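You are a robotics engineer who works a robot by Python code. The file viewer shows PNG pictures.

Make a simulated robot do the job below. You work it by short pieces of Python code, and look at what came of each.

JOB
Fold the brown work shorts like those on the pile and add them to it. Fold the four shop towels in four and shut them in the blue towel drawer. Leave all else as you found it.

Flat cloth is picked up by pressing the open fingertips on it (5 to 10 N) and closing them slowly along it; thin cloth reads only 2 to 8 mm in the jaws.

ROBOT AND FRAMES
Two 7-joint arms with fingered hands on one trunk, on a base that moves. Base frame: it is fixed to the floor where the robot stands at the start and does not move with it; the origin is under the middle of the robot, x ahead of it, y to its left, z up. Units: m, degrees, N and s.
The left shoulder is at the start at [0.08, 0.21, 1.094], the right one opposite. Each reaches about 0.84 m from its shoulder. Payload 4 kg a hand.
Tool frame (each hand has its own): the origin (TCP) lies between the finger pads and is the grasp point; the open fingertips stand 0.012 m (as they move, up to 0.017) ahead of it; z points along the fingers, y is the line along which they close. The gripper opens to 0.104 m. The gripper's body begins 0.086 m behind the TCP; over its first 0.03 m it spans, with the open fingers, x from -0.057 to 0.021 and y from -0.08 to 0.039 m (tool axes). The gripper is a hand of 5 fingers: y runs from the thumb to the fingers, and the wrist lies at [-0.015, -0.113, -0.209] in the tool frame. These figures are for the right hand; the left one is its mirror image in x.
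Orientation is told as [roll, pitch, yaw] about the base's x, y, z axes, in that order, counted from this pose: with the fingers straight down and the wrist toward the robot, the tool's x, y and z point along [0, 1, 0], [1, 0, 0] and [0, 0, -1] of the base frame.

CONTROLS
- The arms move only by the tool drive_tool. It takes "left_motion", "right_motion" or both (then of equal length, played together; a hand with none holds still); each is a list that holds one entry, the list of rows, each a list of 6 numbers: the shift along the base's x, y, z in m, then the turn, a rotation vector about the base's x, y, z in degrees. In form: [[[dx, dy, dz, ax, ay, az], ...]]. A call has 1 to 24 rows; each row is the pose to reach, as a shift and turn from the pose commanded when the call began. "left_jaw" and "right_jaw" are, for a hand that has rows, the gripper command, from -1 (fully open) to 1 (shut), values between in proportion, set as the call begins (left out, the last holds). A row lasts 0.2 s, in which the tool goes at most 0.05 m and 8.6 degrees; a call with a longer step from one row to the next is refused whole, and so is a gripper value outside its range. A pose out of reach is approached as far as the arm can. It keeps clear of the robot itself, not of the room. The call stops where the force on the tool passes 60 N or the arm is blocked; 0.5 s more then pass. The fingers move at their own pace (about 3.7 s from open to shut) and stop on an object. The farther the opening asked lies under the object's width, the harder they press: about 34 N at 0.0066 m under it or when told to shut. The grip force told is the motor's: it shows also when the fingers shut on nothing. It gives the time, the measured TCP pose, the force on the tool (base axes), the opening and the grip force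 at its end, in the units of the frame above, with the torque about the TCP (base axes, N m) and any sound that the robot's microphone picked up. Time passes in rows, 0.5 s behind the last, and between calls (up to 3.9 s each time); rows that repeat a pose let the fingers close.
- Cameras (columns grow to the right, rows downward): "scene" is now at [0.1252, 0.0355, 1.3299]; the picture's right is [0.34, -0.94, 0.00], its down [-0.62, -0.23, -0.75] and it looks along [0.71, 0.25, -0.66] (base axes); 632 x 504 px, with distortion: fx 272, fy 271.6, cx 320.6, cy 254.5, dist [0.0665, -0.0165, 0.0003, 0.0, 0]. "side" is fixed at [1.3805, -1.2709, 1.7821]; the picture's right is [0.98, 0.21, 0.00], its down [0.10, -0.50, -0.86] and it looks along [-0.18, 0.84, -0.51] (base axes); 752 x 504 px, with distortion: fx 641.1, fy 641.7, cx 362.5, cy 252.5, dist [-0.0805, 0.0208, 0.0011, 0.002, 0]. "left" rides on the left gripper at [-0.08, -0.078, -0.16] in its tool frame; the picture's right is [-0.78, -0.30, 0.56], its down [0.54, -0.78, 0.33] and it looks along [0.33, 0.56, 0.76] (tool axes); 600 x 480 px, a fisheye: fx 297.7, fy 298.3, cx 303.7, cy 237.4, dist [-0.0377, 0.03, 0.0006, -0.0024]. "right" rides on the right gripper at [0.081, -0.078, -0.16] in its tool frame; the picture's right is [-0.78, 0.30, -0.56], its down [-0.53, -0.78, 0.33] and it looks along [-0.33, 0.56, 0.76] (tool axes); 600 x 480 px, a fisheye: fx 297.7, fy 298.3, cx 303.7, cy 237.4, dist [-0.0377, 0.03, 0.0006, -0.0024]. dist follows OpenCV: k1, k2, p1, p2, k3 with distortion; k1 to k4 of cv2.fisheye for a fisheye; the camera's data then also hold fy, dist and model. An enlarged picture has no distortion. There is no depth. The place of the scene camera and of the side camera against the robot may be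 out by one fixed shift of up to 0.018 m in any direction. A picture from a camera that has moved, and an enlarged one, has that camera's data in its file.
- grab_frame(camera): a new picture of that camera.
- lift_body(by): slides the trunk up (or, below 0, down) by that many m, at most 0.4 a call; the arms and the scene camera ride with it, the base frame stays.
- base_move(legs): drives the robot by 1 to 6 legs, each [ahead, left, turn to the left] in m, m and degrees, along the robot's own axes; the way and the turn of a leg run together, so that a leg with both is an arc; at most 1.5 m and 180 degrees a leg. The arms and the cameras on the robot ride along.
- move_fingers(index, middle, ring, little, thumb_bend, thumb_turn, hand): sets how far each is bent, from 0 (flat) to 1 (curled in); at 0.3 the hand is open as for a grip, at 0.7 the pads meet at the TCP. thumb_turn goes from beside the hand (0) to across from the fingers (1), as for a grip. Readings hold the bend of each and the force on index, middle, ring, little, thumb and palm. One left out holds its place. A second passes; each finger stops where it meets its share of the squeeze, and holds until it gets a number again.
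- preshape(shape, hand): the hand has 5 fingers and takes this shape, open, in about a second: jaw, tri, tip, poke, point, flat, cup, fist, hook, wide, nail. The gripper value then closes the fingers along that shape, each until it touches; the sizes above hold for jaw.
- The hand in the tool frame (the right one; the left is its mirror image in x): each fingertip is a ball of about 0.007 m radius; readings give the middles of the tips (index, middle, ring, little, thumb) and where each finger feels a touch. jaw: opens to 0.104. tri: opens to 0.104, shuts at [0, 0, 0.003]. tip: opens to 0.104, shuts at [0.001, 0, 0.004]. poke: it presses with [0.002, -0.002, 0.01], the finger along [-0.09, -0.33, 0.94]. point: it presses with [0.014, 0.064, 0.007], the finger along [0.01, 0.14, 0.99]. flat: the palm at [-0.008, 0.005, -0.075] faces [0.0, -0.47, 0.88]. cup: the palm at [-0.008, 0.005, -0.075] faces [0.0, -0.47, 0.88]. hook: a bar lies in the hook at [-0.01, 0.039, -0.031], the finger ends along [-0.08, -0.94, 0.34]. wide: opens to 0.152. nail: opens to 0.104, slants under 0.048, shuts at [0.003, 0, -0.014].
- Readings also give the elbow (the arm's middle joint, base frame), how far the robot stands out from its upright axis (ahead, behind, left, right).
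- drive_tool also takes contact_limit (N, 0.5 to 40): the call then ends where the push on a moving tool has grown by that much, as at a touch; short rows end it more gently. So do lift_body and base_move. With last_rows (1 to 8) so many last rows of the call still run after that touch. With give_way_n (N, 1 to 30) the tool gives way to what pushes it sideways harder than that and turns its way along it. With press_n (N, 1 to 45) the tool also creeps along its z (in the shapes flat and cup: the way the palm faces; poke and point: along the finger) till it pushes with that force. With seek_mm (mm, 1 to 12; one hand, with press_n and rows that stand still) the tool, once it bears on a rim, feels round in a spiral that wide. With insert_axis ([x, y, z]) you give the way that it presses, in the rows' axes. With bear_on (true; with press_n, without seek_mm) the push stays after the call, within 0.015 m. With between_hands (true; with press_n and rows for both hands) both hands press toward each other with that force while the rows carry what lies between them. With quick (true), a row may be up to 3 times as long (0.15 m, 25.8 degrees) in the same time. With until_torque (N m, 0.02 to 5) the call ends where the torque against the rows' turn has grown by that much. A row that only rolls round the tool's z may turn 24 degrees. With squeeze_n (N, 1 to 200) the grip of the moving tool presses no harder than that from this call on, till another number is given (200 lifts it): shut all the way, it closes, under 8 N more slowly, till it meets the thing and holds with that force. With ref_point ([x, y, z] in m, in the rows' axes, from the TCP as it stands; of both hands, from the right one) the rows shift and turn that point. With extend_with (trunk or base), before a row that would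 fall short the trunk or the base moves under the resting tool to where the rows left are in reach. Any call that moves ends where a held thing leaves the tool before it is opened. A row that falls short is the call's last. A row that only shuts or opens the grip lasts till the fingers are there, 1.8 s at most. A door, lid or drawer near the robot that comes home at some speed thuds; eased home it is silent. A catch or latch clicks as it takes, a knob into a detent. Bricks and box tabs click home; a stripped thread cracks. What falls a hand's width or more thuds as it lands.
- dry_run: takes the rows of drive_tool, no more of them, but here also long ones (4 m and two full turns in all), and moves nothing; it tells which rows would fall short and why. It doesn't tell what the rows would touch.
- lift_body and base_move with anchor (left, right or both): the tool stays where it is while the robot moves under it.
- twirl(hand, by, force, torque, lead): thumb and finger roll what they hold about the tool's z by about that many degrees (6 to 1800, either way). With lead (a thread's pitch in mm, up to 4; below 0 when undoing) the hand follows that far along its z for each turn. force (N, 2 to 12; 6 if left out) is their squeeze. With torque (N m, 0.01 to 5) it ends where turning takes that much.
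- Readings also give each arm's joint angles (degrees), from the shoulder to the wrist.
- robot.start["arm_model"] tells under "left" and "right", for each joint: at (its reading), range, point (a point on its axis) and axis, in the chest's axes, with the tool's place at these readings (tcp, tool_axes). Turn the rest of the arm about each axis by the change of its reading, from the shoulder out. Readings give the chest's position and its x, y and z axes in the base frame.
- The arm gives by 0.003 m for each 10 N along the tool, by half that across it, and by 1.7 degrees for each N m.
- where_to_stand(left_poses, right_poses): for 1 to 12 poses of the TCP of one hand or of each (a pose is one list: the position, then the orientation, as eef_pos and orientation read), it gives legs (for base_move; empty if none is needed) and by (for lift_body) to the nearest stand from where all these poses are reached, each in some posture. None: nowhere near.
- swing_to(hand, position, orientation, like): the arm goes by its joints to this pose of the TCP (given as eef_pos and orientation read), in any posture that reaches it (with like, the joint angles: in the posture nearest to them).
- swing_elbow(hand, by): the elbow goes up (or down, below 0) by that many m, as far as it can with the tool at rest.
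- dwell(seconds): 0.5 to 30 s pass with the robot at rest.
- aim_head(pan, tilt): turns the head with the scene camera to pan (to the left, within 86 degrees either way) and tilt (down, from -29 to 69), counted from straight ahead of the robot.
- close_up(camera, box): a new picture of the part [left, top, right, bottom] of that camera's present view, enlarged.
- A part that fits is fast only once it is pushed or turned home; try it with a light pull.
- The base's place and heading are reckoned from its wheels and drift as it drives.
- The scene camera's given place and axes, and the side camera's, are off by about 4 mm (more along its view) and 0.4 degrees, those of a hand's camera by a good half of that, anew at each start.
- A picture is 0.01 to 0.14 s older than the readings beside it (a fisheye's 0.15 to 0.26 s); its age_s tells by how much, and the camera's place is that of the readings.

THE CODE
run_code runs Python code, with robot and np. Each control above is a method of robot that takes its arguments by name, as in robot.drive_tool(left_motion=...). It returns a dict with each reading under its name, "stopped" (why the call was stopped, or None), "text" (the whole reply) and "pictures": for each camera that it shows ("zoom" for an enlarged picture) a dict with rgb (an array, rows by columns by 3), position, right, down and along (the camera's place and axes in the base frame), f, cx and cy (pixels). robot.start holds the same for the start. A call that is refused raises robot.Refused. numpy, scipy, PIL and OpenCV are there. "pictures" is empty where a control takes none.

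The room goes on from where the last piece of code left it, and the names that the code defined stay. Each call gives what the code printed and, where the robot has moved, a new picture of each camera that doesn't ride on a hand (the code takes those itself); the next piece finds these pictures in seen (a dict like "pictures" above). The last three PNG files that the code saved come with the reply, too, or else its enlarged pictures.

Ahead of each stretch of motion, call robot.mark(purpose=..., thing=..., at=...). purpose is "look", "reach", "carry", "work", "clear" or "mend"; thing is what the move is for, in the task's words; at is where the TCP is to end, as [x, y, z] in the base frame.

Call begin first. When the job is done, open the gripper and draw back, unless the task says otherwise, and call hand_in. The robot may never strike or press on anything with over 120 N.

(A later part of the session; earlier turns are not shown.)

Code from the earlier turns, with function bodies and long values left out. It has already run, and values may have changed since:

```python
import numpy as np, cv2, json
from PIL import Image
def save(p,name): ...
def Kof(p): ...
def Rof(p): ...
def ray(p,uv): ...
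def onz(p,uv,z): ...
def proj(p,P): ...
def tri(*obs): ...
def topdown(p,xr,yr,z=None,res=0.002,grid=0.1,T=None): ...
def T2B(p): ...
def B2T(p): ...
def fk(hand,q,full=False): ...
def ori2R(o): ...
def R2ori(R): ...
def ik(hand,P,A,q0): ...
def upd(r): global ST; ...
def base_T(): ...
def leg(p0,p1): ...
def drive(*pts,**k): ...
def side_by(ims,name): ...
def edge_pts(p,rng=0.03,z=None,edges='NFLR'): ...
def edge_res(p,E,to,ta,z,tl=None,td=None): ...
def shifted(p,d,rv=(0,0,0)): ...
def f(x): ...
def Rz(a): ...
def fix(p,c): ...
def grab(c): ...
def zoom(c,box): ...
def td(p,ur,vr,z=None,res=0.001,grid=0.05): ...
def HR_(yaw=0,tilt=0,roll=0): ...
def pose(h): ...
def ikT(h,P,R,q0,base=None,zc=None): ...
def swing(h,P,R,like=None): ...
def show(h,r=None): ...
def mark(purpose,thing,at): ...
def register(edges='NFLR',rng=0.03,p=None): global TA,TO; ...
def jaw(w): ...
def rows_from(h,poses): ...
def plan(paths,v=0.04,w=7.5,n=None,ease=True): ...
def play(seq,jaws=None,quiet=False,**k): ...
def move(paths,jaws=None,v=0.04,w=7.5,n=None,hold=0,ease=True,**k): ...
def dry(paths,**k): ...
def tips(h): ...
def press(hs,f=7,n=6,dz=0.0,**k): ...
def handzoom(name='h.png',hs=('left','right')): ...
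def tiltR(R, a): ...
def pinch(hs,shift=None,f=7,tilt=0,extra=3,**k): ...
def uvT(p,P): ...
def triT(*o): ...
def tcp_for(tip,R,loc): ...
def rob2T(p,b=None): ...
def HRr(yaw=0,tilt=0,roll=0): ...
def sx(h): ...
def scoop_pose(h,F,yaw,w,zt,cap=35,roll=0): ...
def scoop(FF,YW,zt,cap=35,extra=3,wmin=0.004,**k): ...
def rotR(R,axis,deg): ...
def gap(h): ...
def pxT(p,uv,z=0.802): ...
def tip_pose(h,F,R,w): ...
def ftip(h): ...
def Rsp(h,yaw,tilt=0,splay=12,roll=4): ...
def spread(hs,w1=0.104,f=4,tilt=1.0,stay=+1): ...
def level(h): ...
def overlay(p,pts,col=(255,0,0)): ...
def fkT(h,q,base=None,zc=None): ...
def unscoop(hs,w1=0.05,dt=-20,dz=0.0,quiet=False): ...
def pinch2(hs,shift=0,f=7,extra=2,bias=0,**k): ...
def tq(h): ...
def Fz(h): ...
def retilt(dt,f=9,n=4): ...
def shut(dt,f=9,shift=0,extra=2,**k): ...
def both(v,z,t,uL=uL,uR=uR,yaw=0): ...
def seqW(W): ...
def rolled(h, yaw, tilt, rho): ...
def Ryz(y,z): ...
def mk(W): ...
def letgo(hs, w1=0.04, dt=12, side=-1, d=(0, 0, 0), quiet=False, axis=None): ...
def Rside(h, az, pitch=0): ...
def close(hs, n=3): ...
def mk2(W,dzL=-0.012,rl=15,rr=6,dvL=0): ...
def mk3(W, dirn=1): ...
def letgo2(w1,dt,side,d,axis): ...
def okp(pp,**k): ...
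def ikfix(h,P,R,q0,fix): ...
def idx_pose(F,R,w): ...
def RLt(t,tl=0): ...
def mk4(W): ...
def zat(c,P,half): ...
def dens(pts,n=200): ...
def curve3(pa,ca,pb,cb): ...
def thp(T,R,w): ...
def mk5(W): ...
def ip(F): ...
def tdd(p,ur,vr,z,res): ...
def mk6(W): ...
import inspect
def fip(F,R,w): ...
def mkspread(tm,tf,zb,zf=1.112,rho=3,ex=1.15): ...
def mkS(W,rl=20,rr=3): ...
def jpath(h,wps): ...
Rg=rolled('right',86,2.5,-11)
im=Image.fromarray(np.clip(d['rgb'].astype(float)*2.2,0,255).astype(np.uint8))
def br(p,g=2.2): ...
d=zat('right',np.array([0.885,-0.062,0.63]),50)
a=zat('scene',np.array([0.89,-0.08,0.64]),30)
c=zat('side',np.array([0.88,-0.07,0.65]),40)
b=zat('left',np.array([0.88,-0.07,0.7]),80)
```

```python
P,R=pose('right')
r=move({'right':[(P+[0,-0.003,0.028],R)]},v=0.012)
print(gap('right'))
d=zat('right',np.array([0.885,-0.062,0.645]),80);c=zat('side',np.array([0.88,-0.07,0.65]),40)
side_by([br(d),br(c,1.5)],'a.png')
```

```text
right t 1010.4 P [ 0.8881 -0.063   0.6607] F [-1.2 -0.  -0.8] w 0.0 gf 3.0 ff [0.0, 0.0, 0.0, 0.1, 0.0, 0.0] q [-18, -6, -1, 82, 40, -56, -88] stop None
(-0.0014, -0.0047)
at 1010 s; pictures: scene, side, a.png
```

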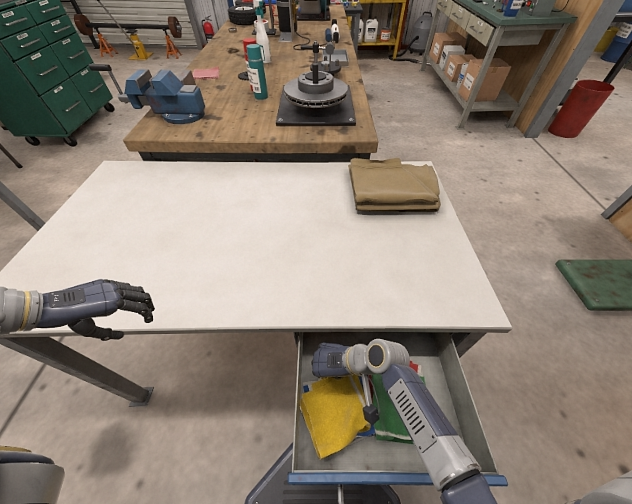

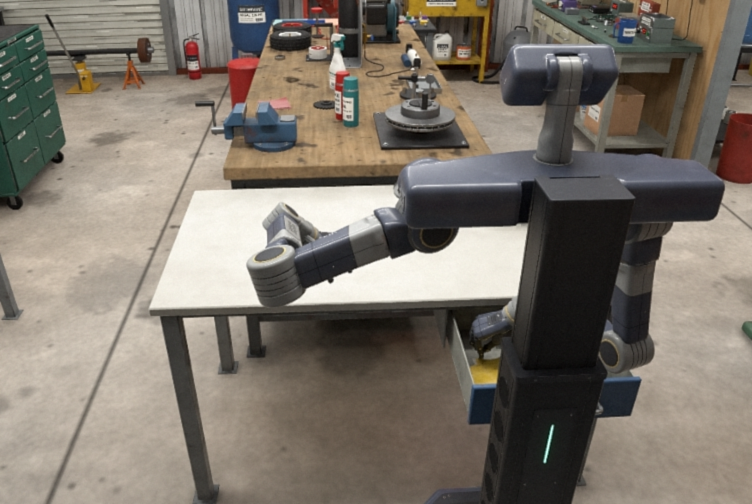

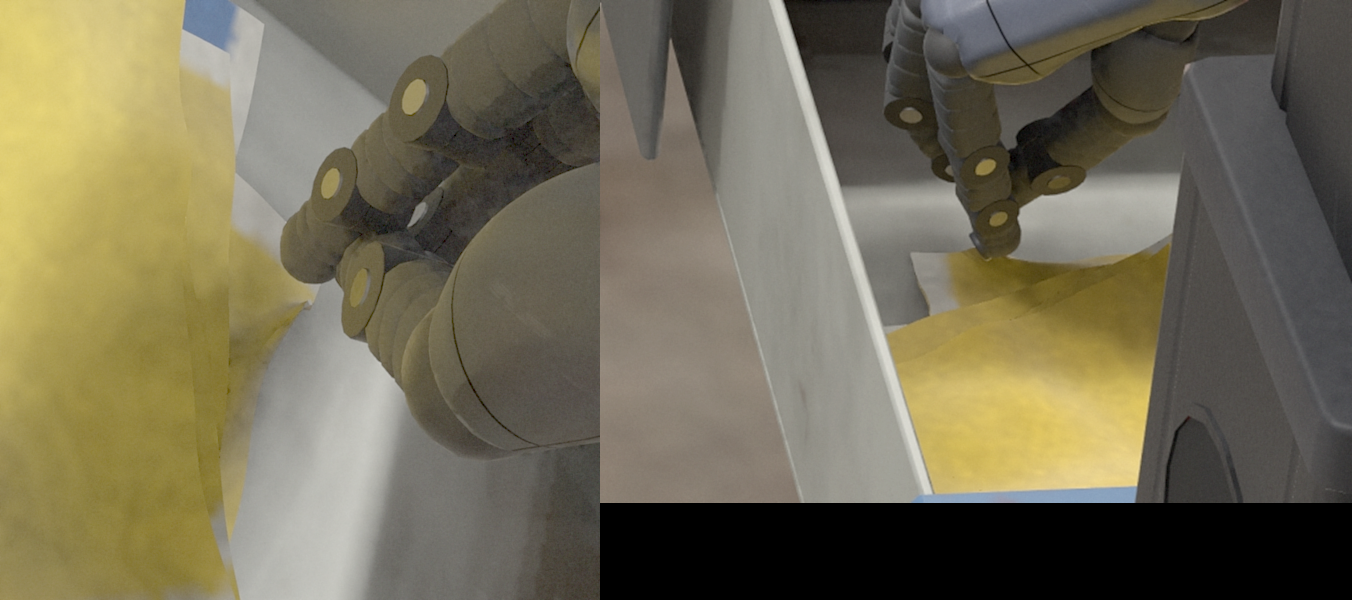

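```python
P,R=pose('right')
seq={'right':[(P+np.array([0,0,0.004])*min(1,(i+1)/3),R) for i in range(7)]}
r=play(seq,{'right':0.045})
d=zat('right',np.array([0.885,-0.062,0.635]),80);c=zat('side',np.array([0.88,-0.07,0.64]),32);a=zat('scene',np.array([0.89,-0.08,0.64]),30)
side_by([br(d),br(c,1.5)],'a.png');br(a,1.6).save('b.png')
```

```text
right t 1012.0 P [ 0.8881 -0.0631  0.6652] F [-0.7 -0.6 -0.2] w 0.0455 gf 0.1 ff [0.1, 0.0, 0.1, 0.0, 0.0, 0.0] q [-18, -6, -1, 83, 39, -57, -87] stop None
at 1012 s; pictures: scene, side, a.png, b.png
```

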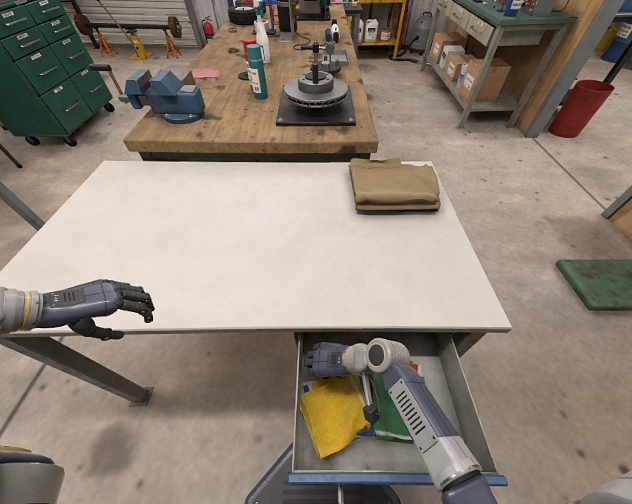

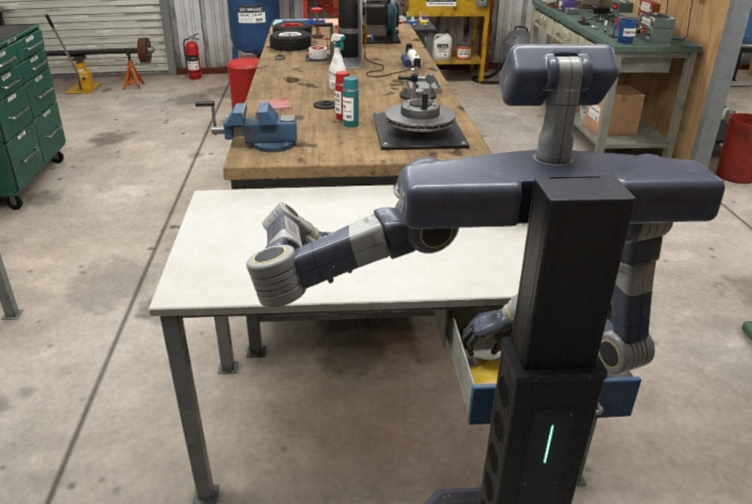

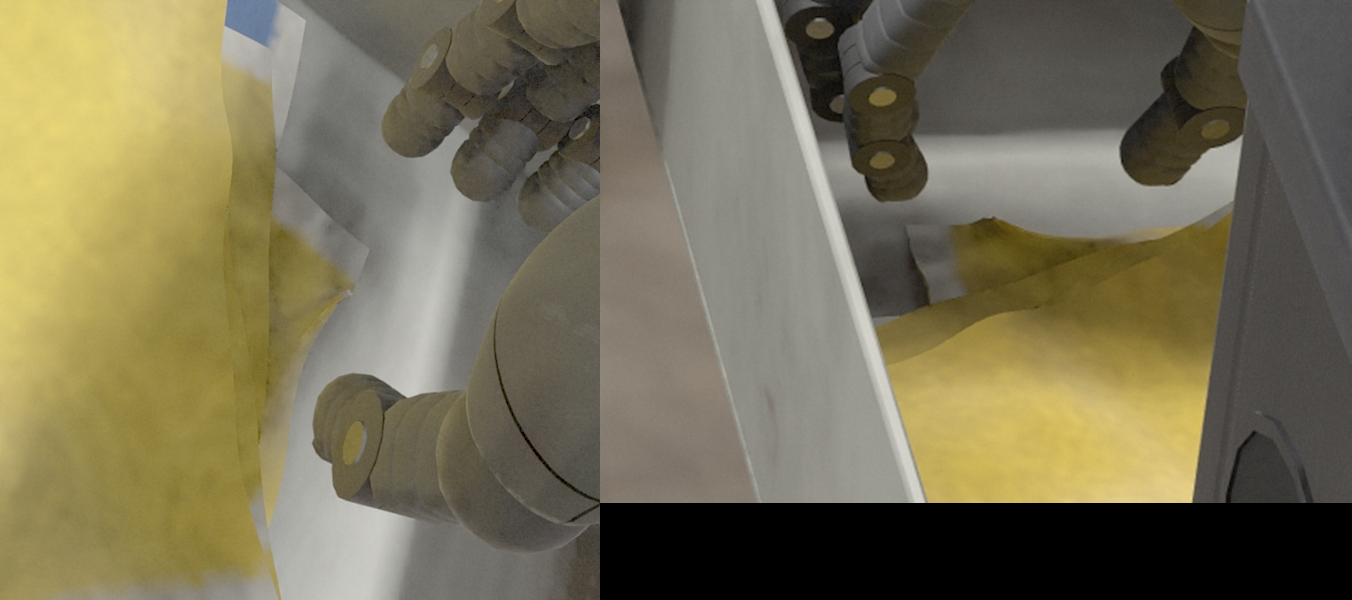

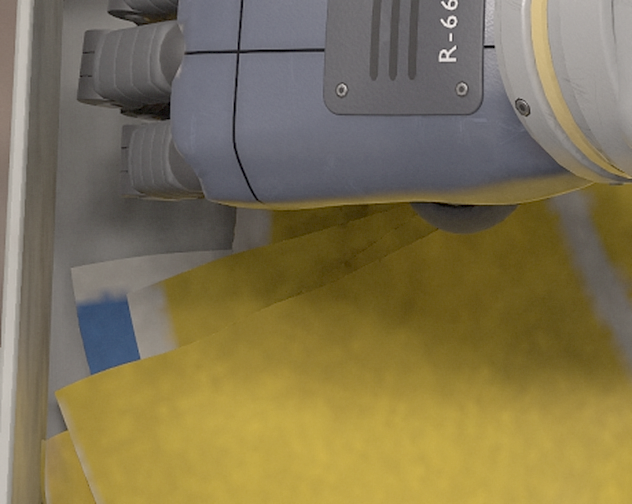

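```python
print('D',triT((d,(369,249)),(c,(906-600,226))),'tent',triT((d,(352,290)),(c,(990-600,218))))
def brI(im,g=2.0): return Image.fromarray(np.clip(255*(np.array(im)/255.)**(1/g),0,255).astype(np.uint8))
d1=zat('right',np.array([0.895,-0.07,0.63]),105)
side_by([brI(td(d1,(0.82,0.98),(-0.12,-0.02),z=0.626,res=0.00025,grid=0.01)),brI(td(a,(0.82,0.98),(-0.12,-0.02),z=0.626,res=0.00025,grid=0.01),1.5)],'a.png')
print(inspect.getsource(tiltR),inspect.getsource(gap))
```

```text
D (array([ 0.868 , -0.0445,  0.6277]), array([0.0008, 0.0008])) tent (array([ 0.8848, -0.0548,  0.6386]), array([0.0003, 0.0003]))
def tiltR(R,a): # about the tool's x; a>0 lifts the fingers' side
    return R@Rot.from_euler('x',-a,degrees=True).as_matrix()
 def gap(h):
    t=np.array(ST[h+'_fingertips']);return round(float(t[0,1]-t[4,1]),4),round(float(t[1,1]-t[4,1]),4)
at 1012 s; pictures: a.png
```

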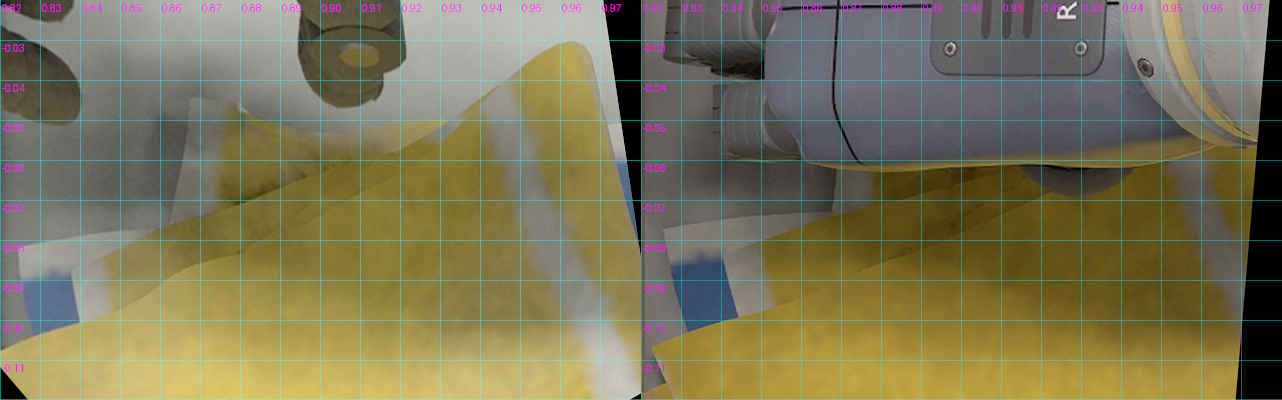

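```python
Rg=rolled('right',88,2.5,-6)
r=move({'right':[((0.8885,-0.0605,0.640),Rg)]},{'right':0.028},v=0.008)
r=press(['right'],7,n=6,dz=-0.003)
print(tips('right'))
P,R=pose('right');n=5
seq={'right':[(P+np.array([-0.002,0,0])*min(1,(i+1)/n),tiltR(R,3.0*min(1,(i+1)/n))) for i in range(n+3)]}
r=play(seq,{'right':0},press_n=7);print(gap('right'),tips('right'))
d=zat('right',np.array([0.885,-0.062,0.635]),65);c=zat('side',np.array([0.88,-0.07,0.64]),32)
side_by([br(d),br(c,1.5)],'a.png')
```

```text
right t 1013.5 P [ 0.8884 -0.0601  0.6399] F [-1.7 -0.4  0. ] w 0.0268 gf 0.0 ff [0.0, 0.0, 0.0, 0.0, 0.0, 0.0] q [-17, 0, 0, 73, 42, -60, -91] stop None
right t 1014.8 P [ 0.8879 -0.059   0.6367] F [-0.8 -0.1  7.6] w 0.0268 gf 0.0 ff [0.0, 0.0, 0.1, 0.0, 0.0, 0.1] q [-17, 0, 0, 72, 42, -60, -91] stop None
[[ 0.8658 -0.063   0.633 ]
 [ 0.8671 -0.0473  0.6347]
 [ 0.8674 -0.0306  0.6397]
 [ 0.8674 -0.0166  0.6543]
 [ 0.9094 -0.0596  0.633 ]]
right t 1016.9 P [ 0.8864 -0.0598  0.6358] F [-2.2 -0.7  2.3] w 0.0 gf 34.4 ff [0.0, 0.0, 0.1, 0.0, 0.1, 0.0] q [-16, 0, 1, 71, 46, -60, -96] stop None
(-0.0007, -0.0004) [[ 0.8851 -0.0665  0.6321]
 [ 0.8854 -0.0483  0.6316]
 [ 0.8871 -0.0315  0.6388]
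 [ 0.8875 -0.0183  0.6522]
 [ 0.885  -0.0581  0.6349]]
at 1017 s; pictures: scene, side, a.png
```

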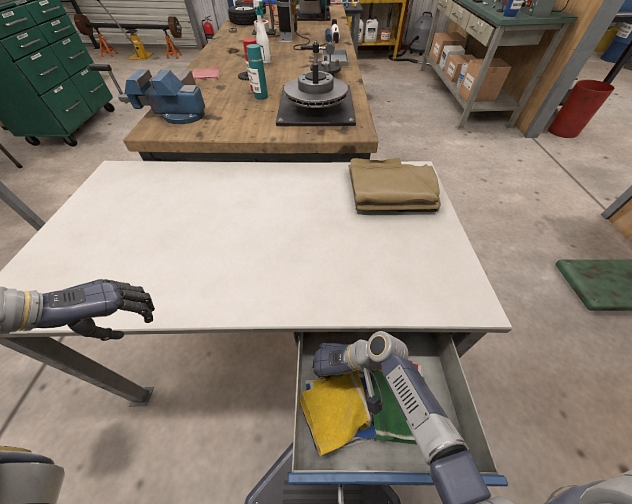

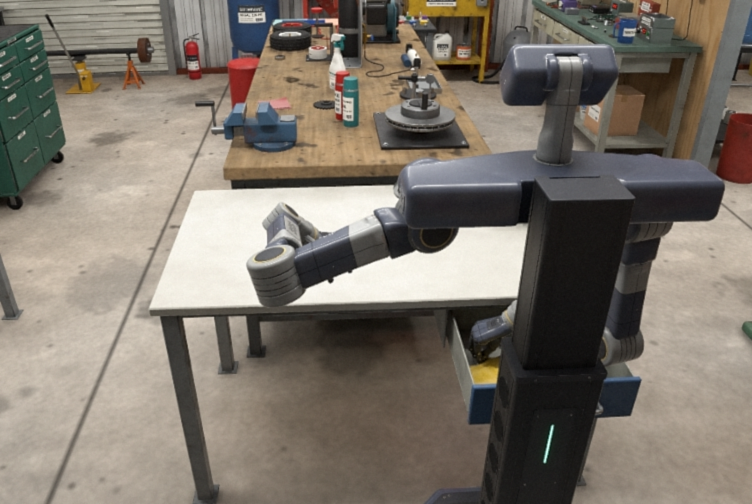

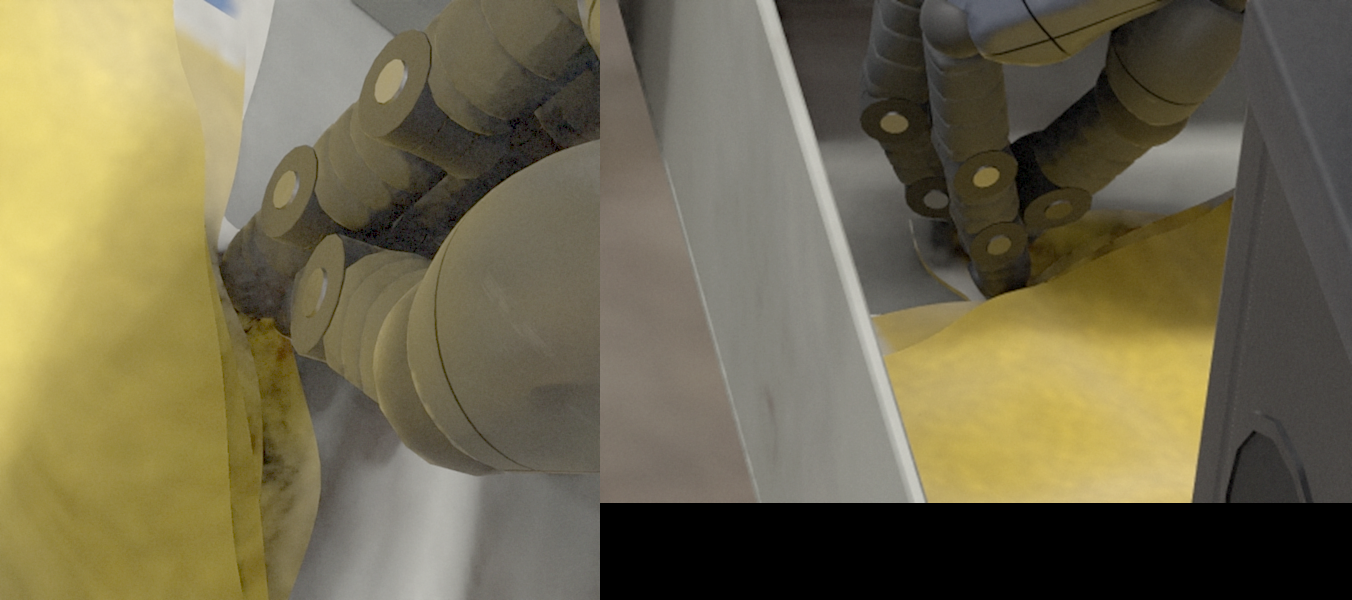

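```python
P,R=pose('right')
r=move({'right':[(P+[0,-0.004,0.028],R)]},v=0.012)
print(gap('right'))
d=zat('right',np.array([0.885,-0.062,0.645]),80);c=zat('side',np.array([0.88,-0.07,0.65]),40)
side_by([br(d),br(c,1.5)],'a.png')
```

```text
right t 1018.5 P [ 0.8868 -0.064   0.6621] F [-0.7 -0.4 -0.9] w 0.0 gf 16.8 ff [0.0, 0.1, 0.1, 0.0, 0.0, 0.0] q [-16, -2, 1, 78, 44, -64, -91] stop None
(0.0072, 0.0048)
at 1019 s; pictures: scene, side, a.png
```

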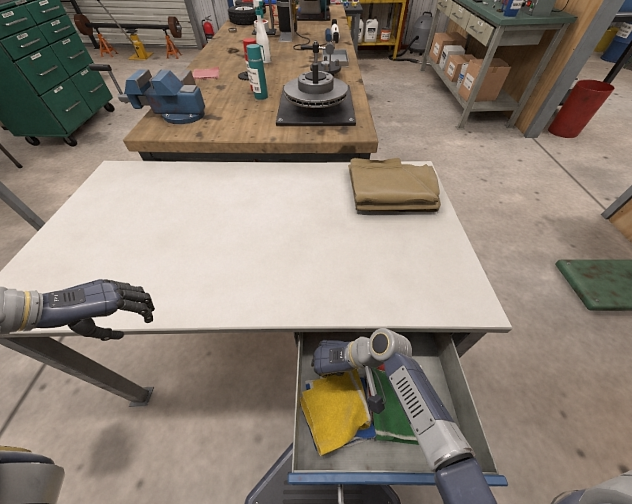

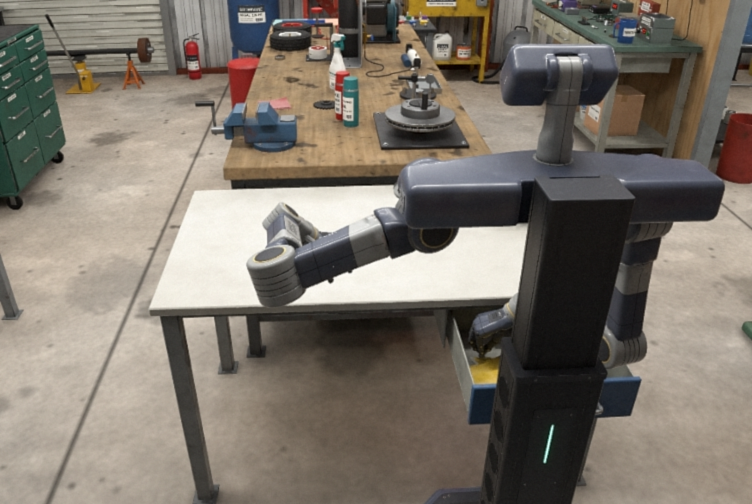

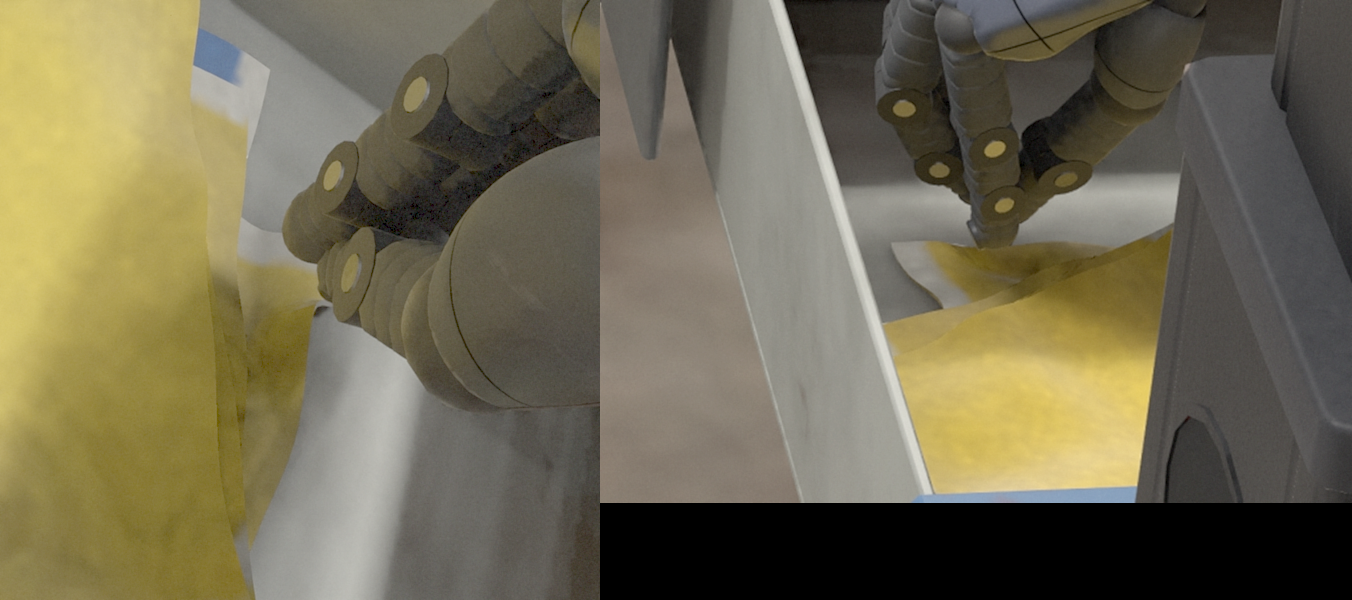

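```python
P,R=pose('right');Rg=rolled('right',90,1,-6)
seq=plan({'right':[((0.897,-0.064,0.668),Rg)]},n=10)
r=play(seq,{'right':0.06})
d=zat('right',np.array([0.9,-0.062,0.635]),110);c=zat('side',np.array([0.89,-0.07,0.64]),36);a=zat('scene',np.array([0.91,-0.12,0.64]),55)
side_by([br(d),br(c,1.5)],'a.png');br(a,1.4).save('b.png')
brI(td(d,(0.82,1.0),(-0.12,-0.01),z=0.627,res=0.00025,grid=0.01)).save('c.png')
```

```text
right t 1021.5 P [ 0.8961 -0.0636  0.6683] F [-0.5 -0.4  0. ] w 0.0606 gf 0.1 ff [0.0, 0.1, 0.1, 0.0, 0.0, 0.0] q [-17, -1, 1, 80, 38, -67, -88] stop None
at 1021 s; pictures: scene, side, a.png, b.png, c.png
```

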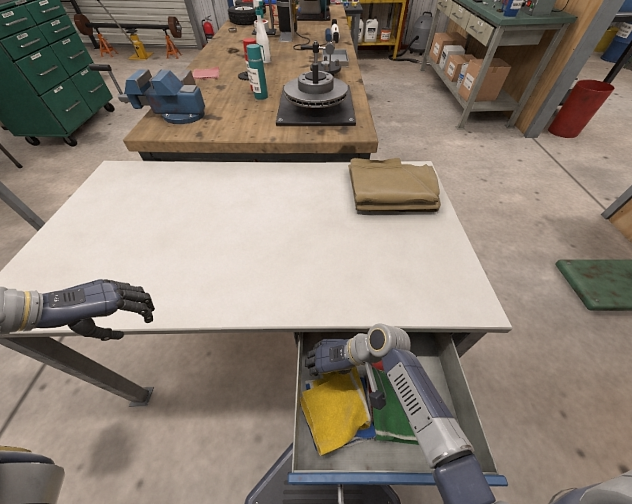

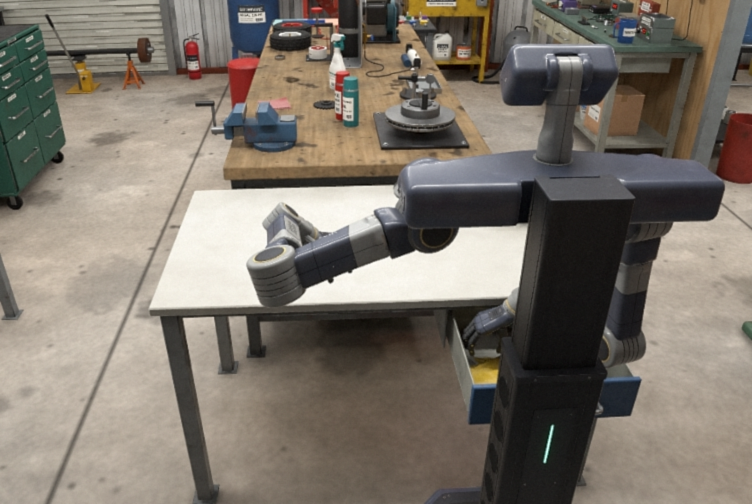

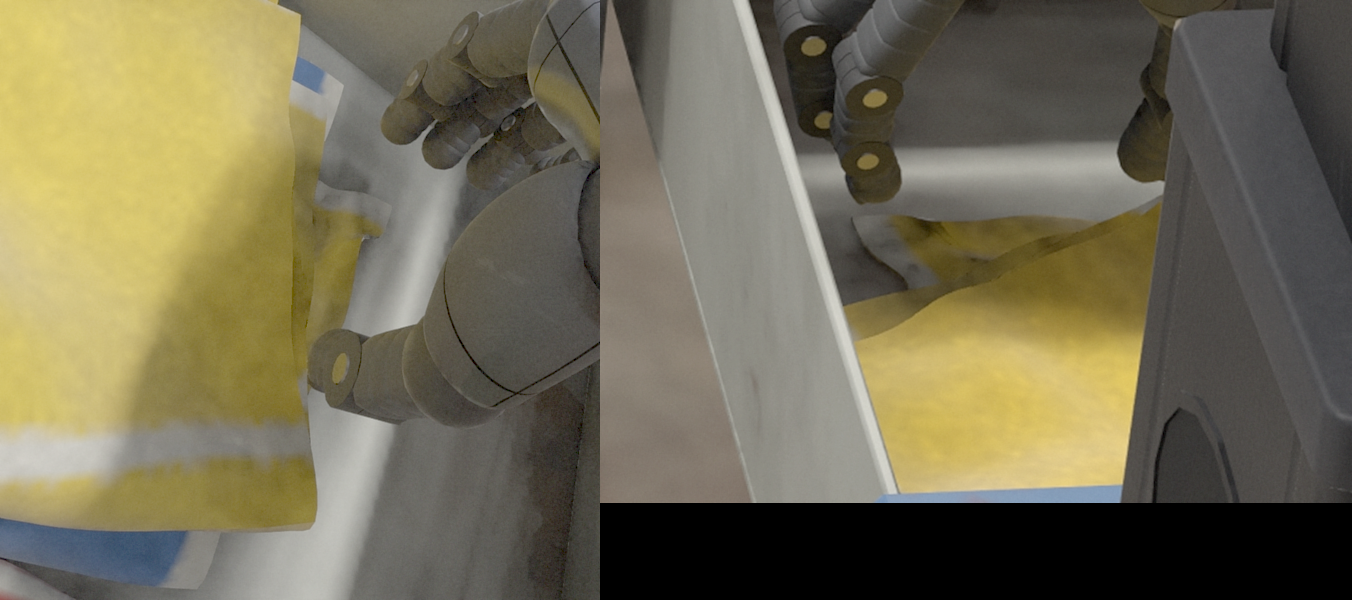

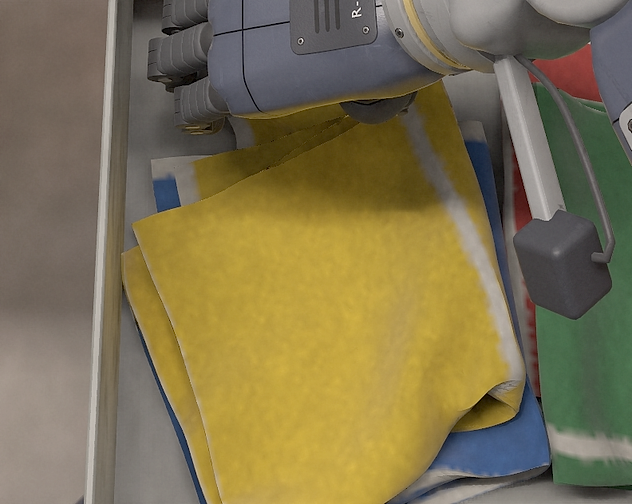

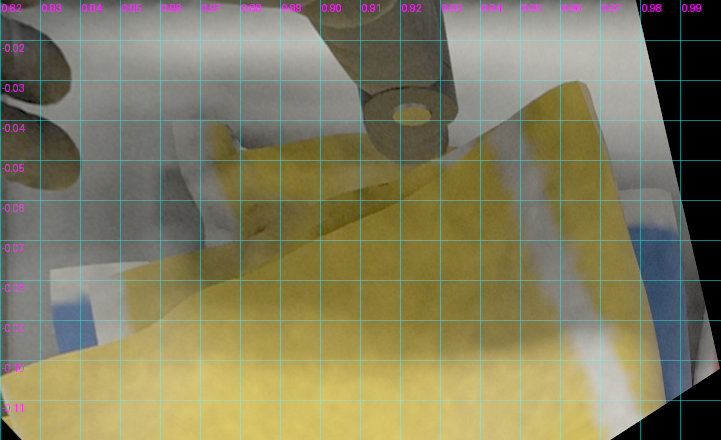

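```python
Rg=rolled('right',94,-2,-6.5)
r=move({'right':[((0.915,-0.058,0.662),Rg),((0.9195,-0.0565,0.642),Rg)]},{'right':0.056},v=0.012)
r=press(['right'],9,n=7,dz=-0.003)
print(tips('right'))
d=zat('right',np.array([0.92,-0.058,0.635]),110);br(d).save('a.png')
```

```text
right t 1022.9 P [ 0.9201 -0.0568  0.6419] F [-0.4 -1.  -0.3] w 0.0556 gf 0.1 ff [0.1, 0.0, 0.0, 0.0, 0.1, 0.0] q [-15, 1, 2, 74, 37, -68, -96] stop None
right t 1024.8 P [ 0.9194 -0.0553  0.6377] F [-0.4  0.3 10.6] w 0.0556 gf 0.1 ff [0.1, 0.0, 0.0, 0.0, 0.0, 0.0] q [-15, 2, 2, 73, 37, -67, -97] stop None
[[ 0.8846 -0.0629  0.6313]
 [ 0.8827 -0.0474  0.6341]
 [ 0.8818 -0.0303  0.6397]
 [ 0.879  -0.017   0.6533]
 [ 0.9557 -0.0521  0.6354]]
at 1025 s; pictures: scene, side, a.png
```

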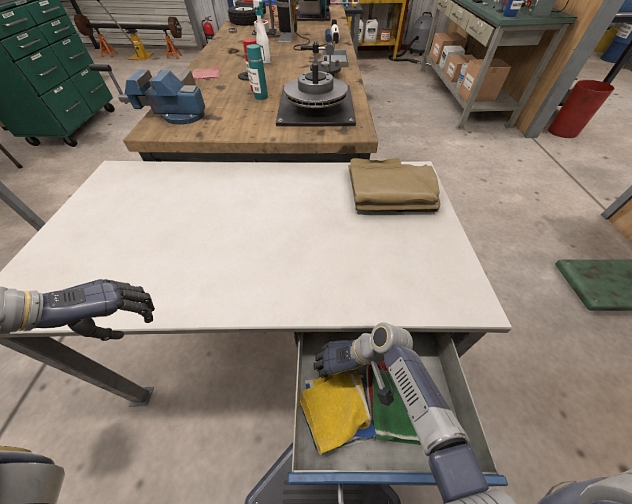

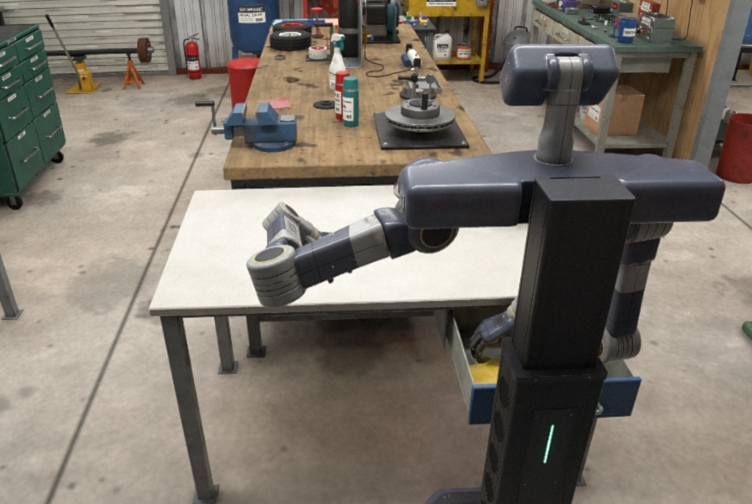

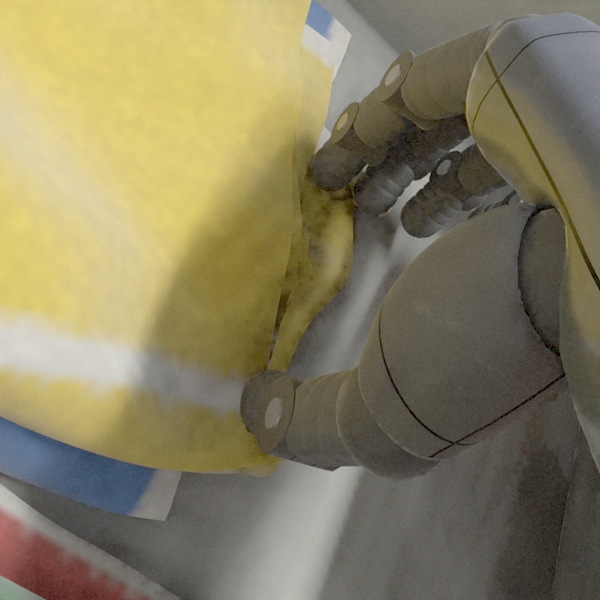

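```python
P,R=pose('right');n=10
seq={'right':[(P+np.array([0,-0.002,0])*min(1,(i+1)/n),tiltR(R,-1.5*min(1,(i+1)/n))) for i in range(n+3)]}
r=play(seq,{'right':0},press_n=9);print(gap('right'),tips('right'))
d=zat('right',np.array([0.915,-0.06,0.64]),110);c=zat('side',np.array([0.90,-0.07,0.65]),40)
side_by([br(d),br(c,1.5)],'a.png')
```

```text
right t 1028.0 P [ 0.92   -0.0568  0.6372] F [0.  1.8 8.3] w 0.0 gf 34.1 ff [0.1, 0.1, 0.0, 0.1, 0.0, 0.0] q [-15, 1, 2, 74, 36, -67, -95] stop None
(0.0104, 0.0049) [[ 0.916  -0.0625  0.6319]
 [ 0.9202 -0.046   0.6357]
 [ 0.9192 -0.0294  0.6403]
 [ 0.9143 -0.0158  0.6542]
 [ 0.9258 -0.055   0.6354]]
at 1028 s; pictures: scene, side, a.png
```

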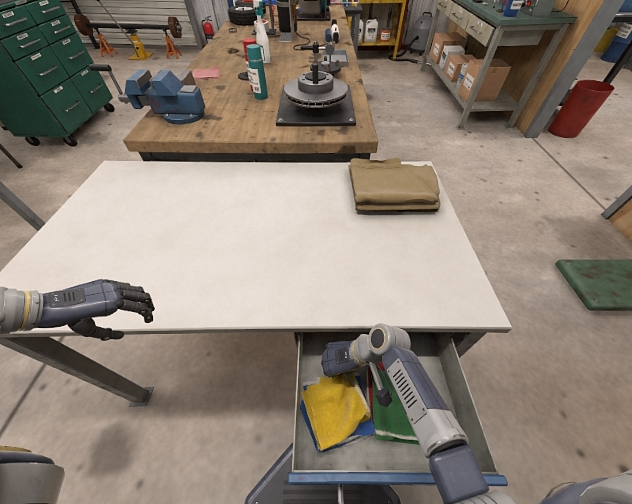

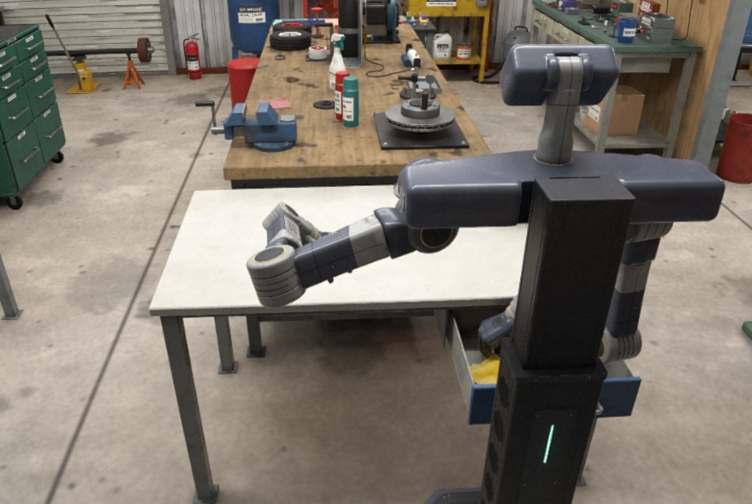

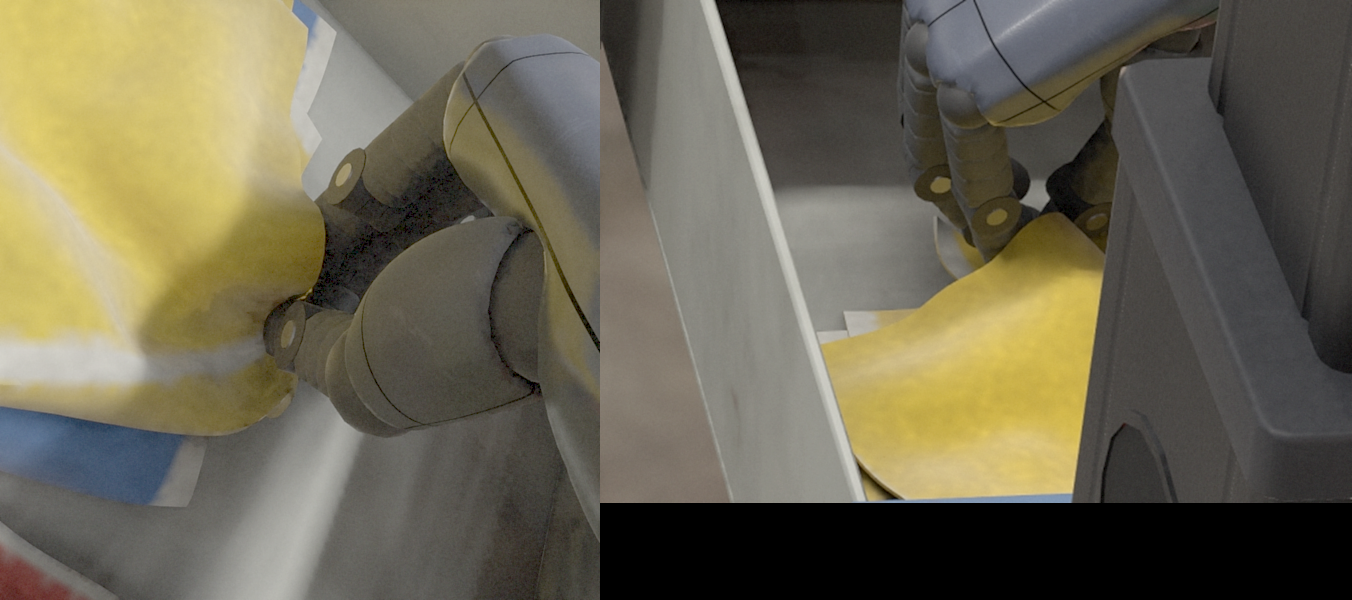

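```python
P,R=pose('right')
r=move({'right':[(P+[0,-0.006,0.03],R),(P+[-0.003,-0.04,0.10],R)]},v=0.015)
print(gap('right'))
d=grab('right');c=zat('side',np.array([0.90,-0.1,0.69]),60);a=zat('scene',np.array([0.91,-0.13,0.66]),60)
side_by([br(d,1.5),br(c,1.3)],'a.png');br(a,1.3).save('b.png')
```

```text
right t 1030.3 P [ 0.9166 -0.0982  0.7345] F [ 2.4 -0.6  0.2] w 0.0 gf 33.9 ff [0.0, 0.1, 0.1, 0.0, 0.0, 0.1] q [-17, -7, 0, 100, 32, -80, -82] stop None
(0.0102, 0.0039)
at 1030 s; pictures: scene, side, a.png, b.png
```

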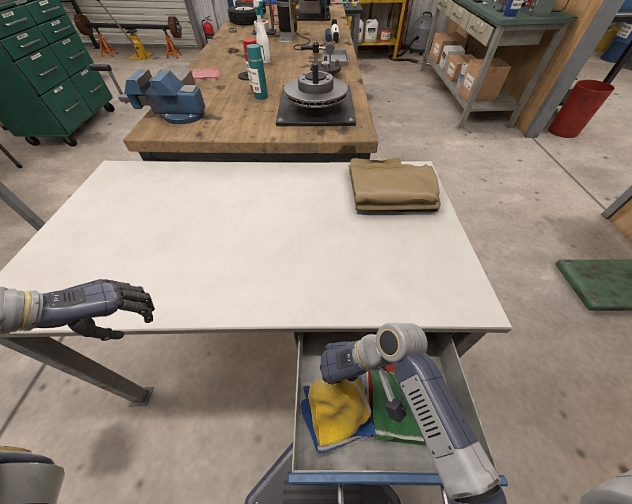

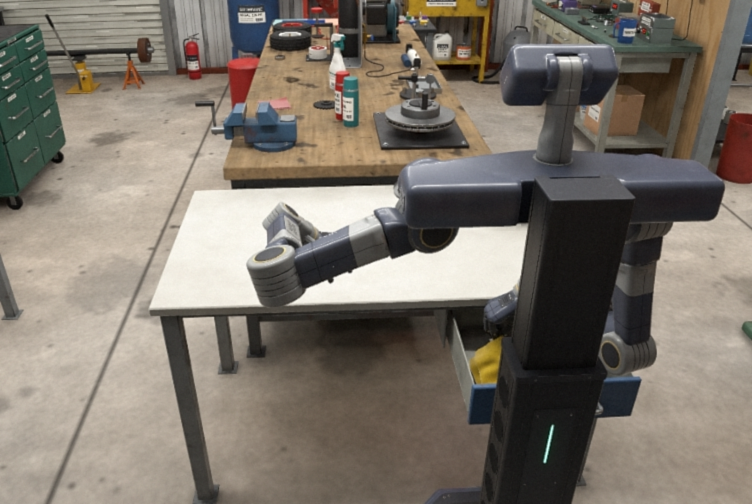

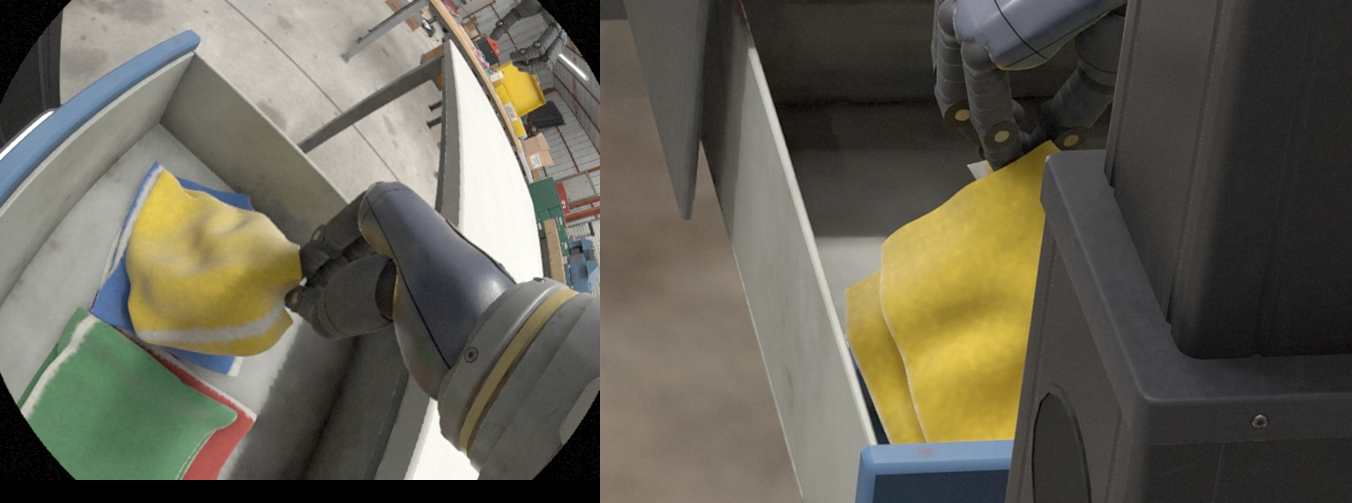

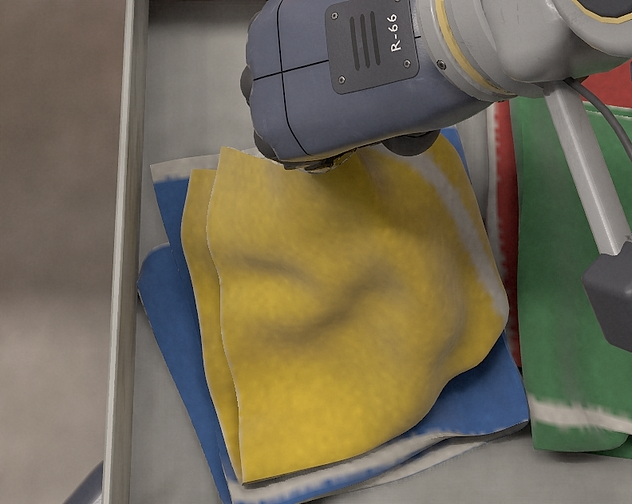

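```python
pp={'right':[((0.912,-0.125,0.82),rolled('right',90,4,-4)),((0.91,-0.115,0.93),HR_(80,15)),((0.91,-0.06,1.05),HR_(70,28))]}
o=okp(pp);print(o)
if o[0]:
    mark('mend','yellow shop towel',(0.91,-0.06,1.05))
    r=move(pp,v=0.025);print(gap('right'))
    b=zat('left',np.array([0.91,-0.06,0.9]),170);d=grab('right');a=zat('scene',np.array([0.91,-0.1,0.8]),110)
    side_by([b,d],'a.png');save(a,'b.png')
```

```text
(True, 'every row is in reach')
right t 1033.8 P [ 0.9105 -0.0596  1.0502] F [-1.8 -1.2 -1.1] w 0.0 gf 33.8 ff [0.0, 0.1, 0.0, 0.0, 0.0, 0.0] q [-5, 18, 9, 129, 61, -105, -34] stop None
(0.0107, 0.0029)
at 1034 s; pictures: scene, side, a.png, b.png
```

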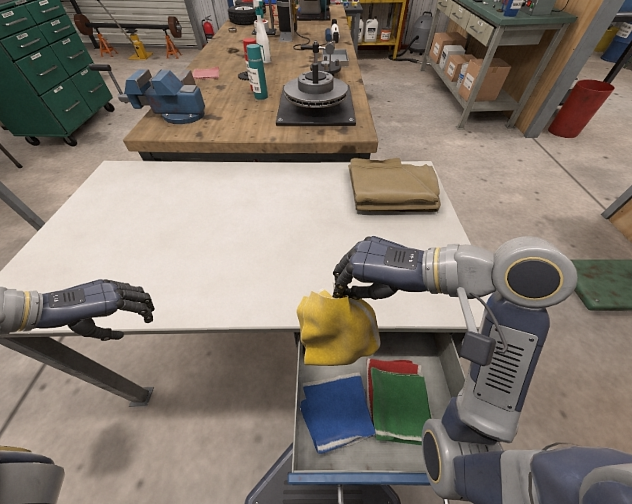

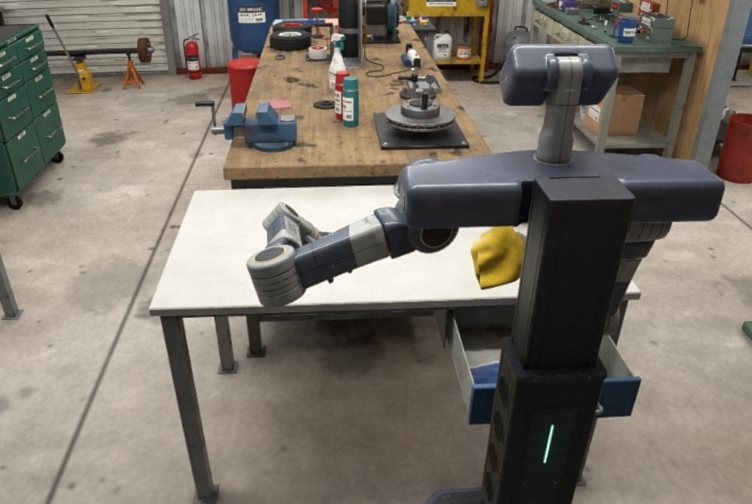

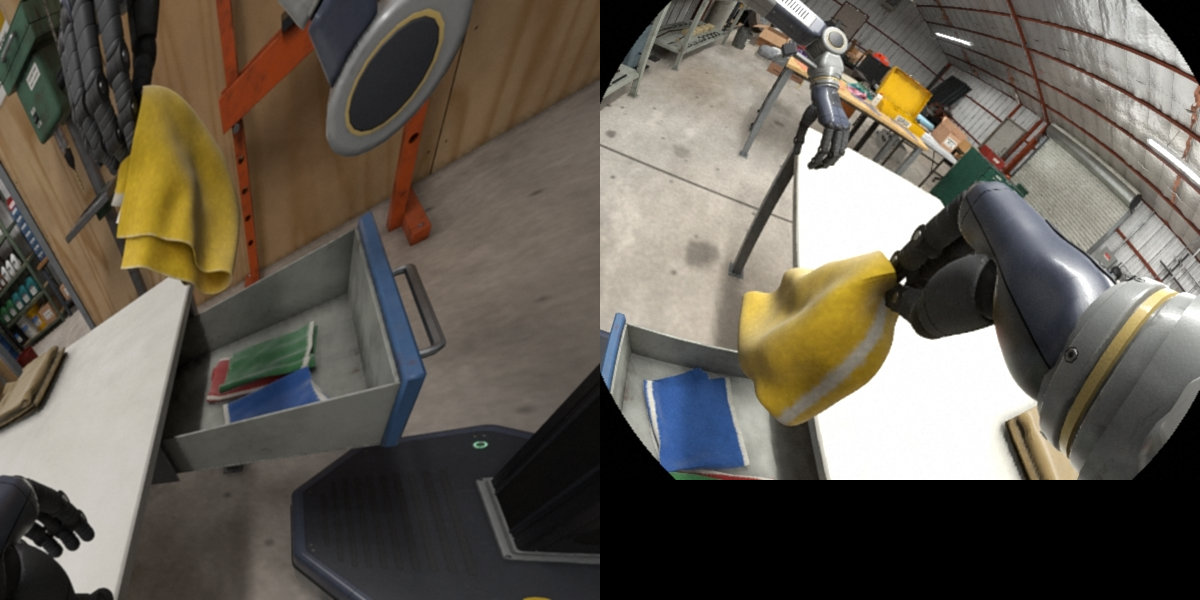

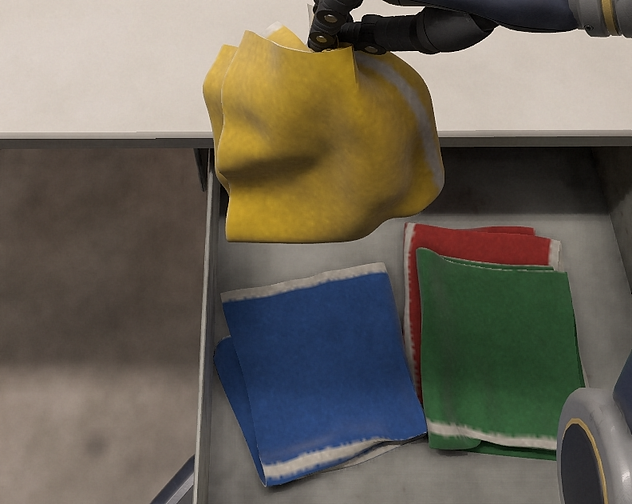

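```python
Pb=np.array([0.905,-0.15,0.635])
a=zat('scene',Pb,52);d=zat('right',Pb,62);b=zat('left',Pb,60)
save(a,'a.png');side_by([d,b],'b.png')
td(a,(0.8,1.04),(-0.28,-0.03),z=0.633,res=0.0004,grid=0.02).save('c.png')
```

```text
at 1034 s; pictures: a.png, b.png, c.png
```

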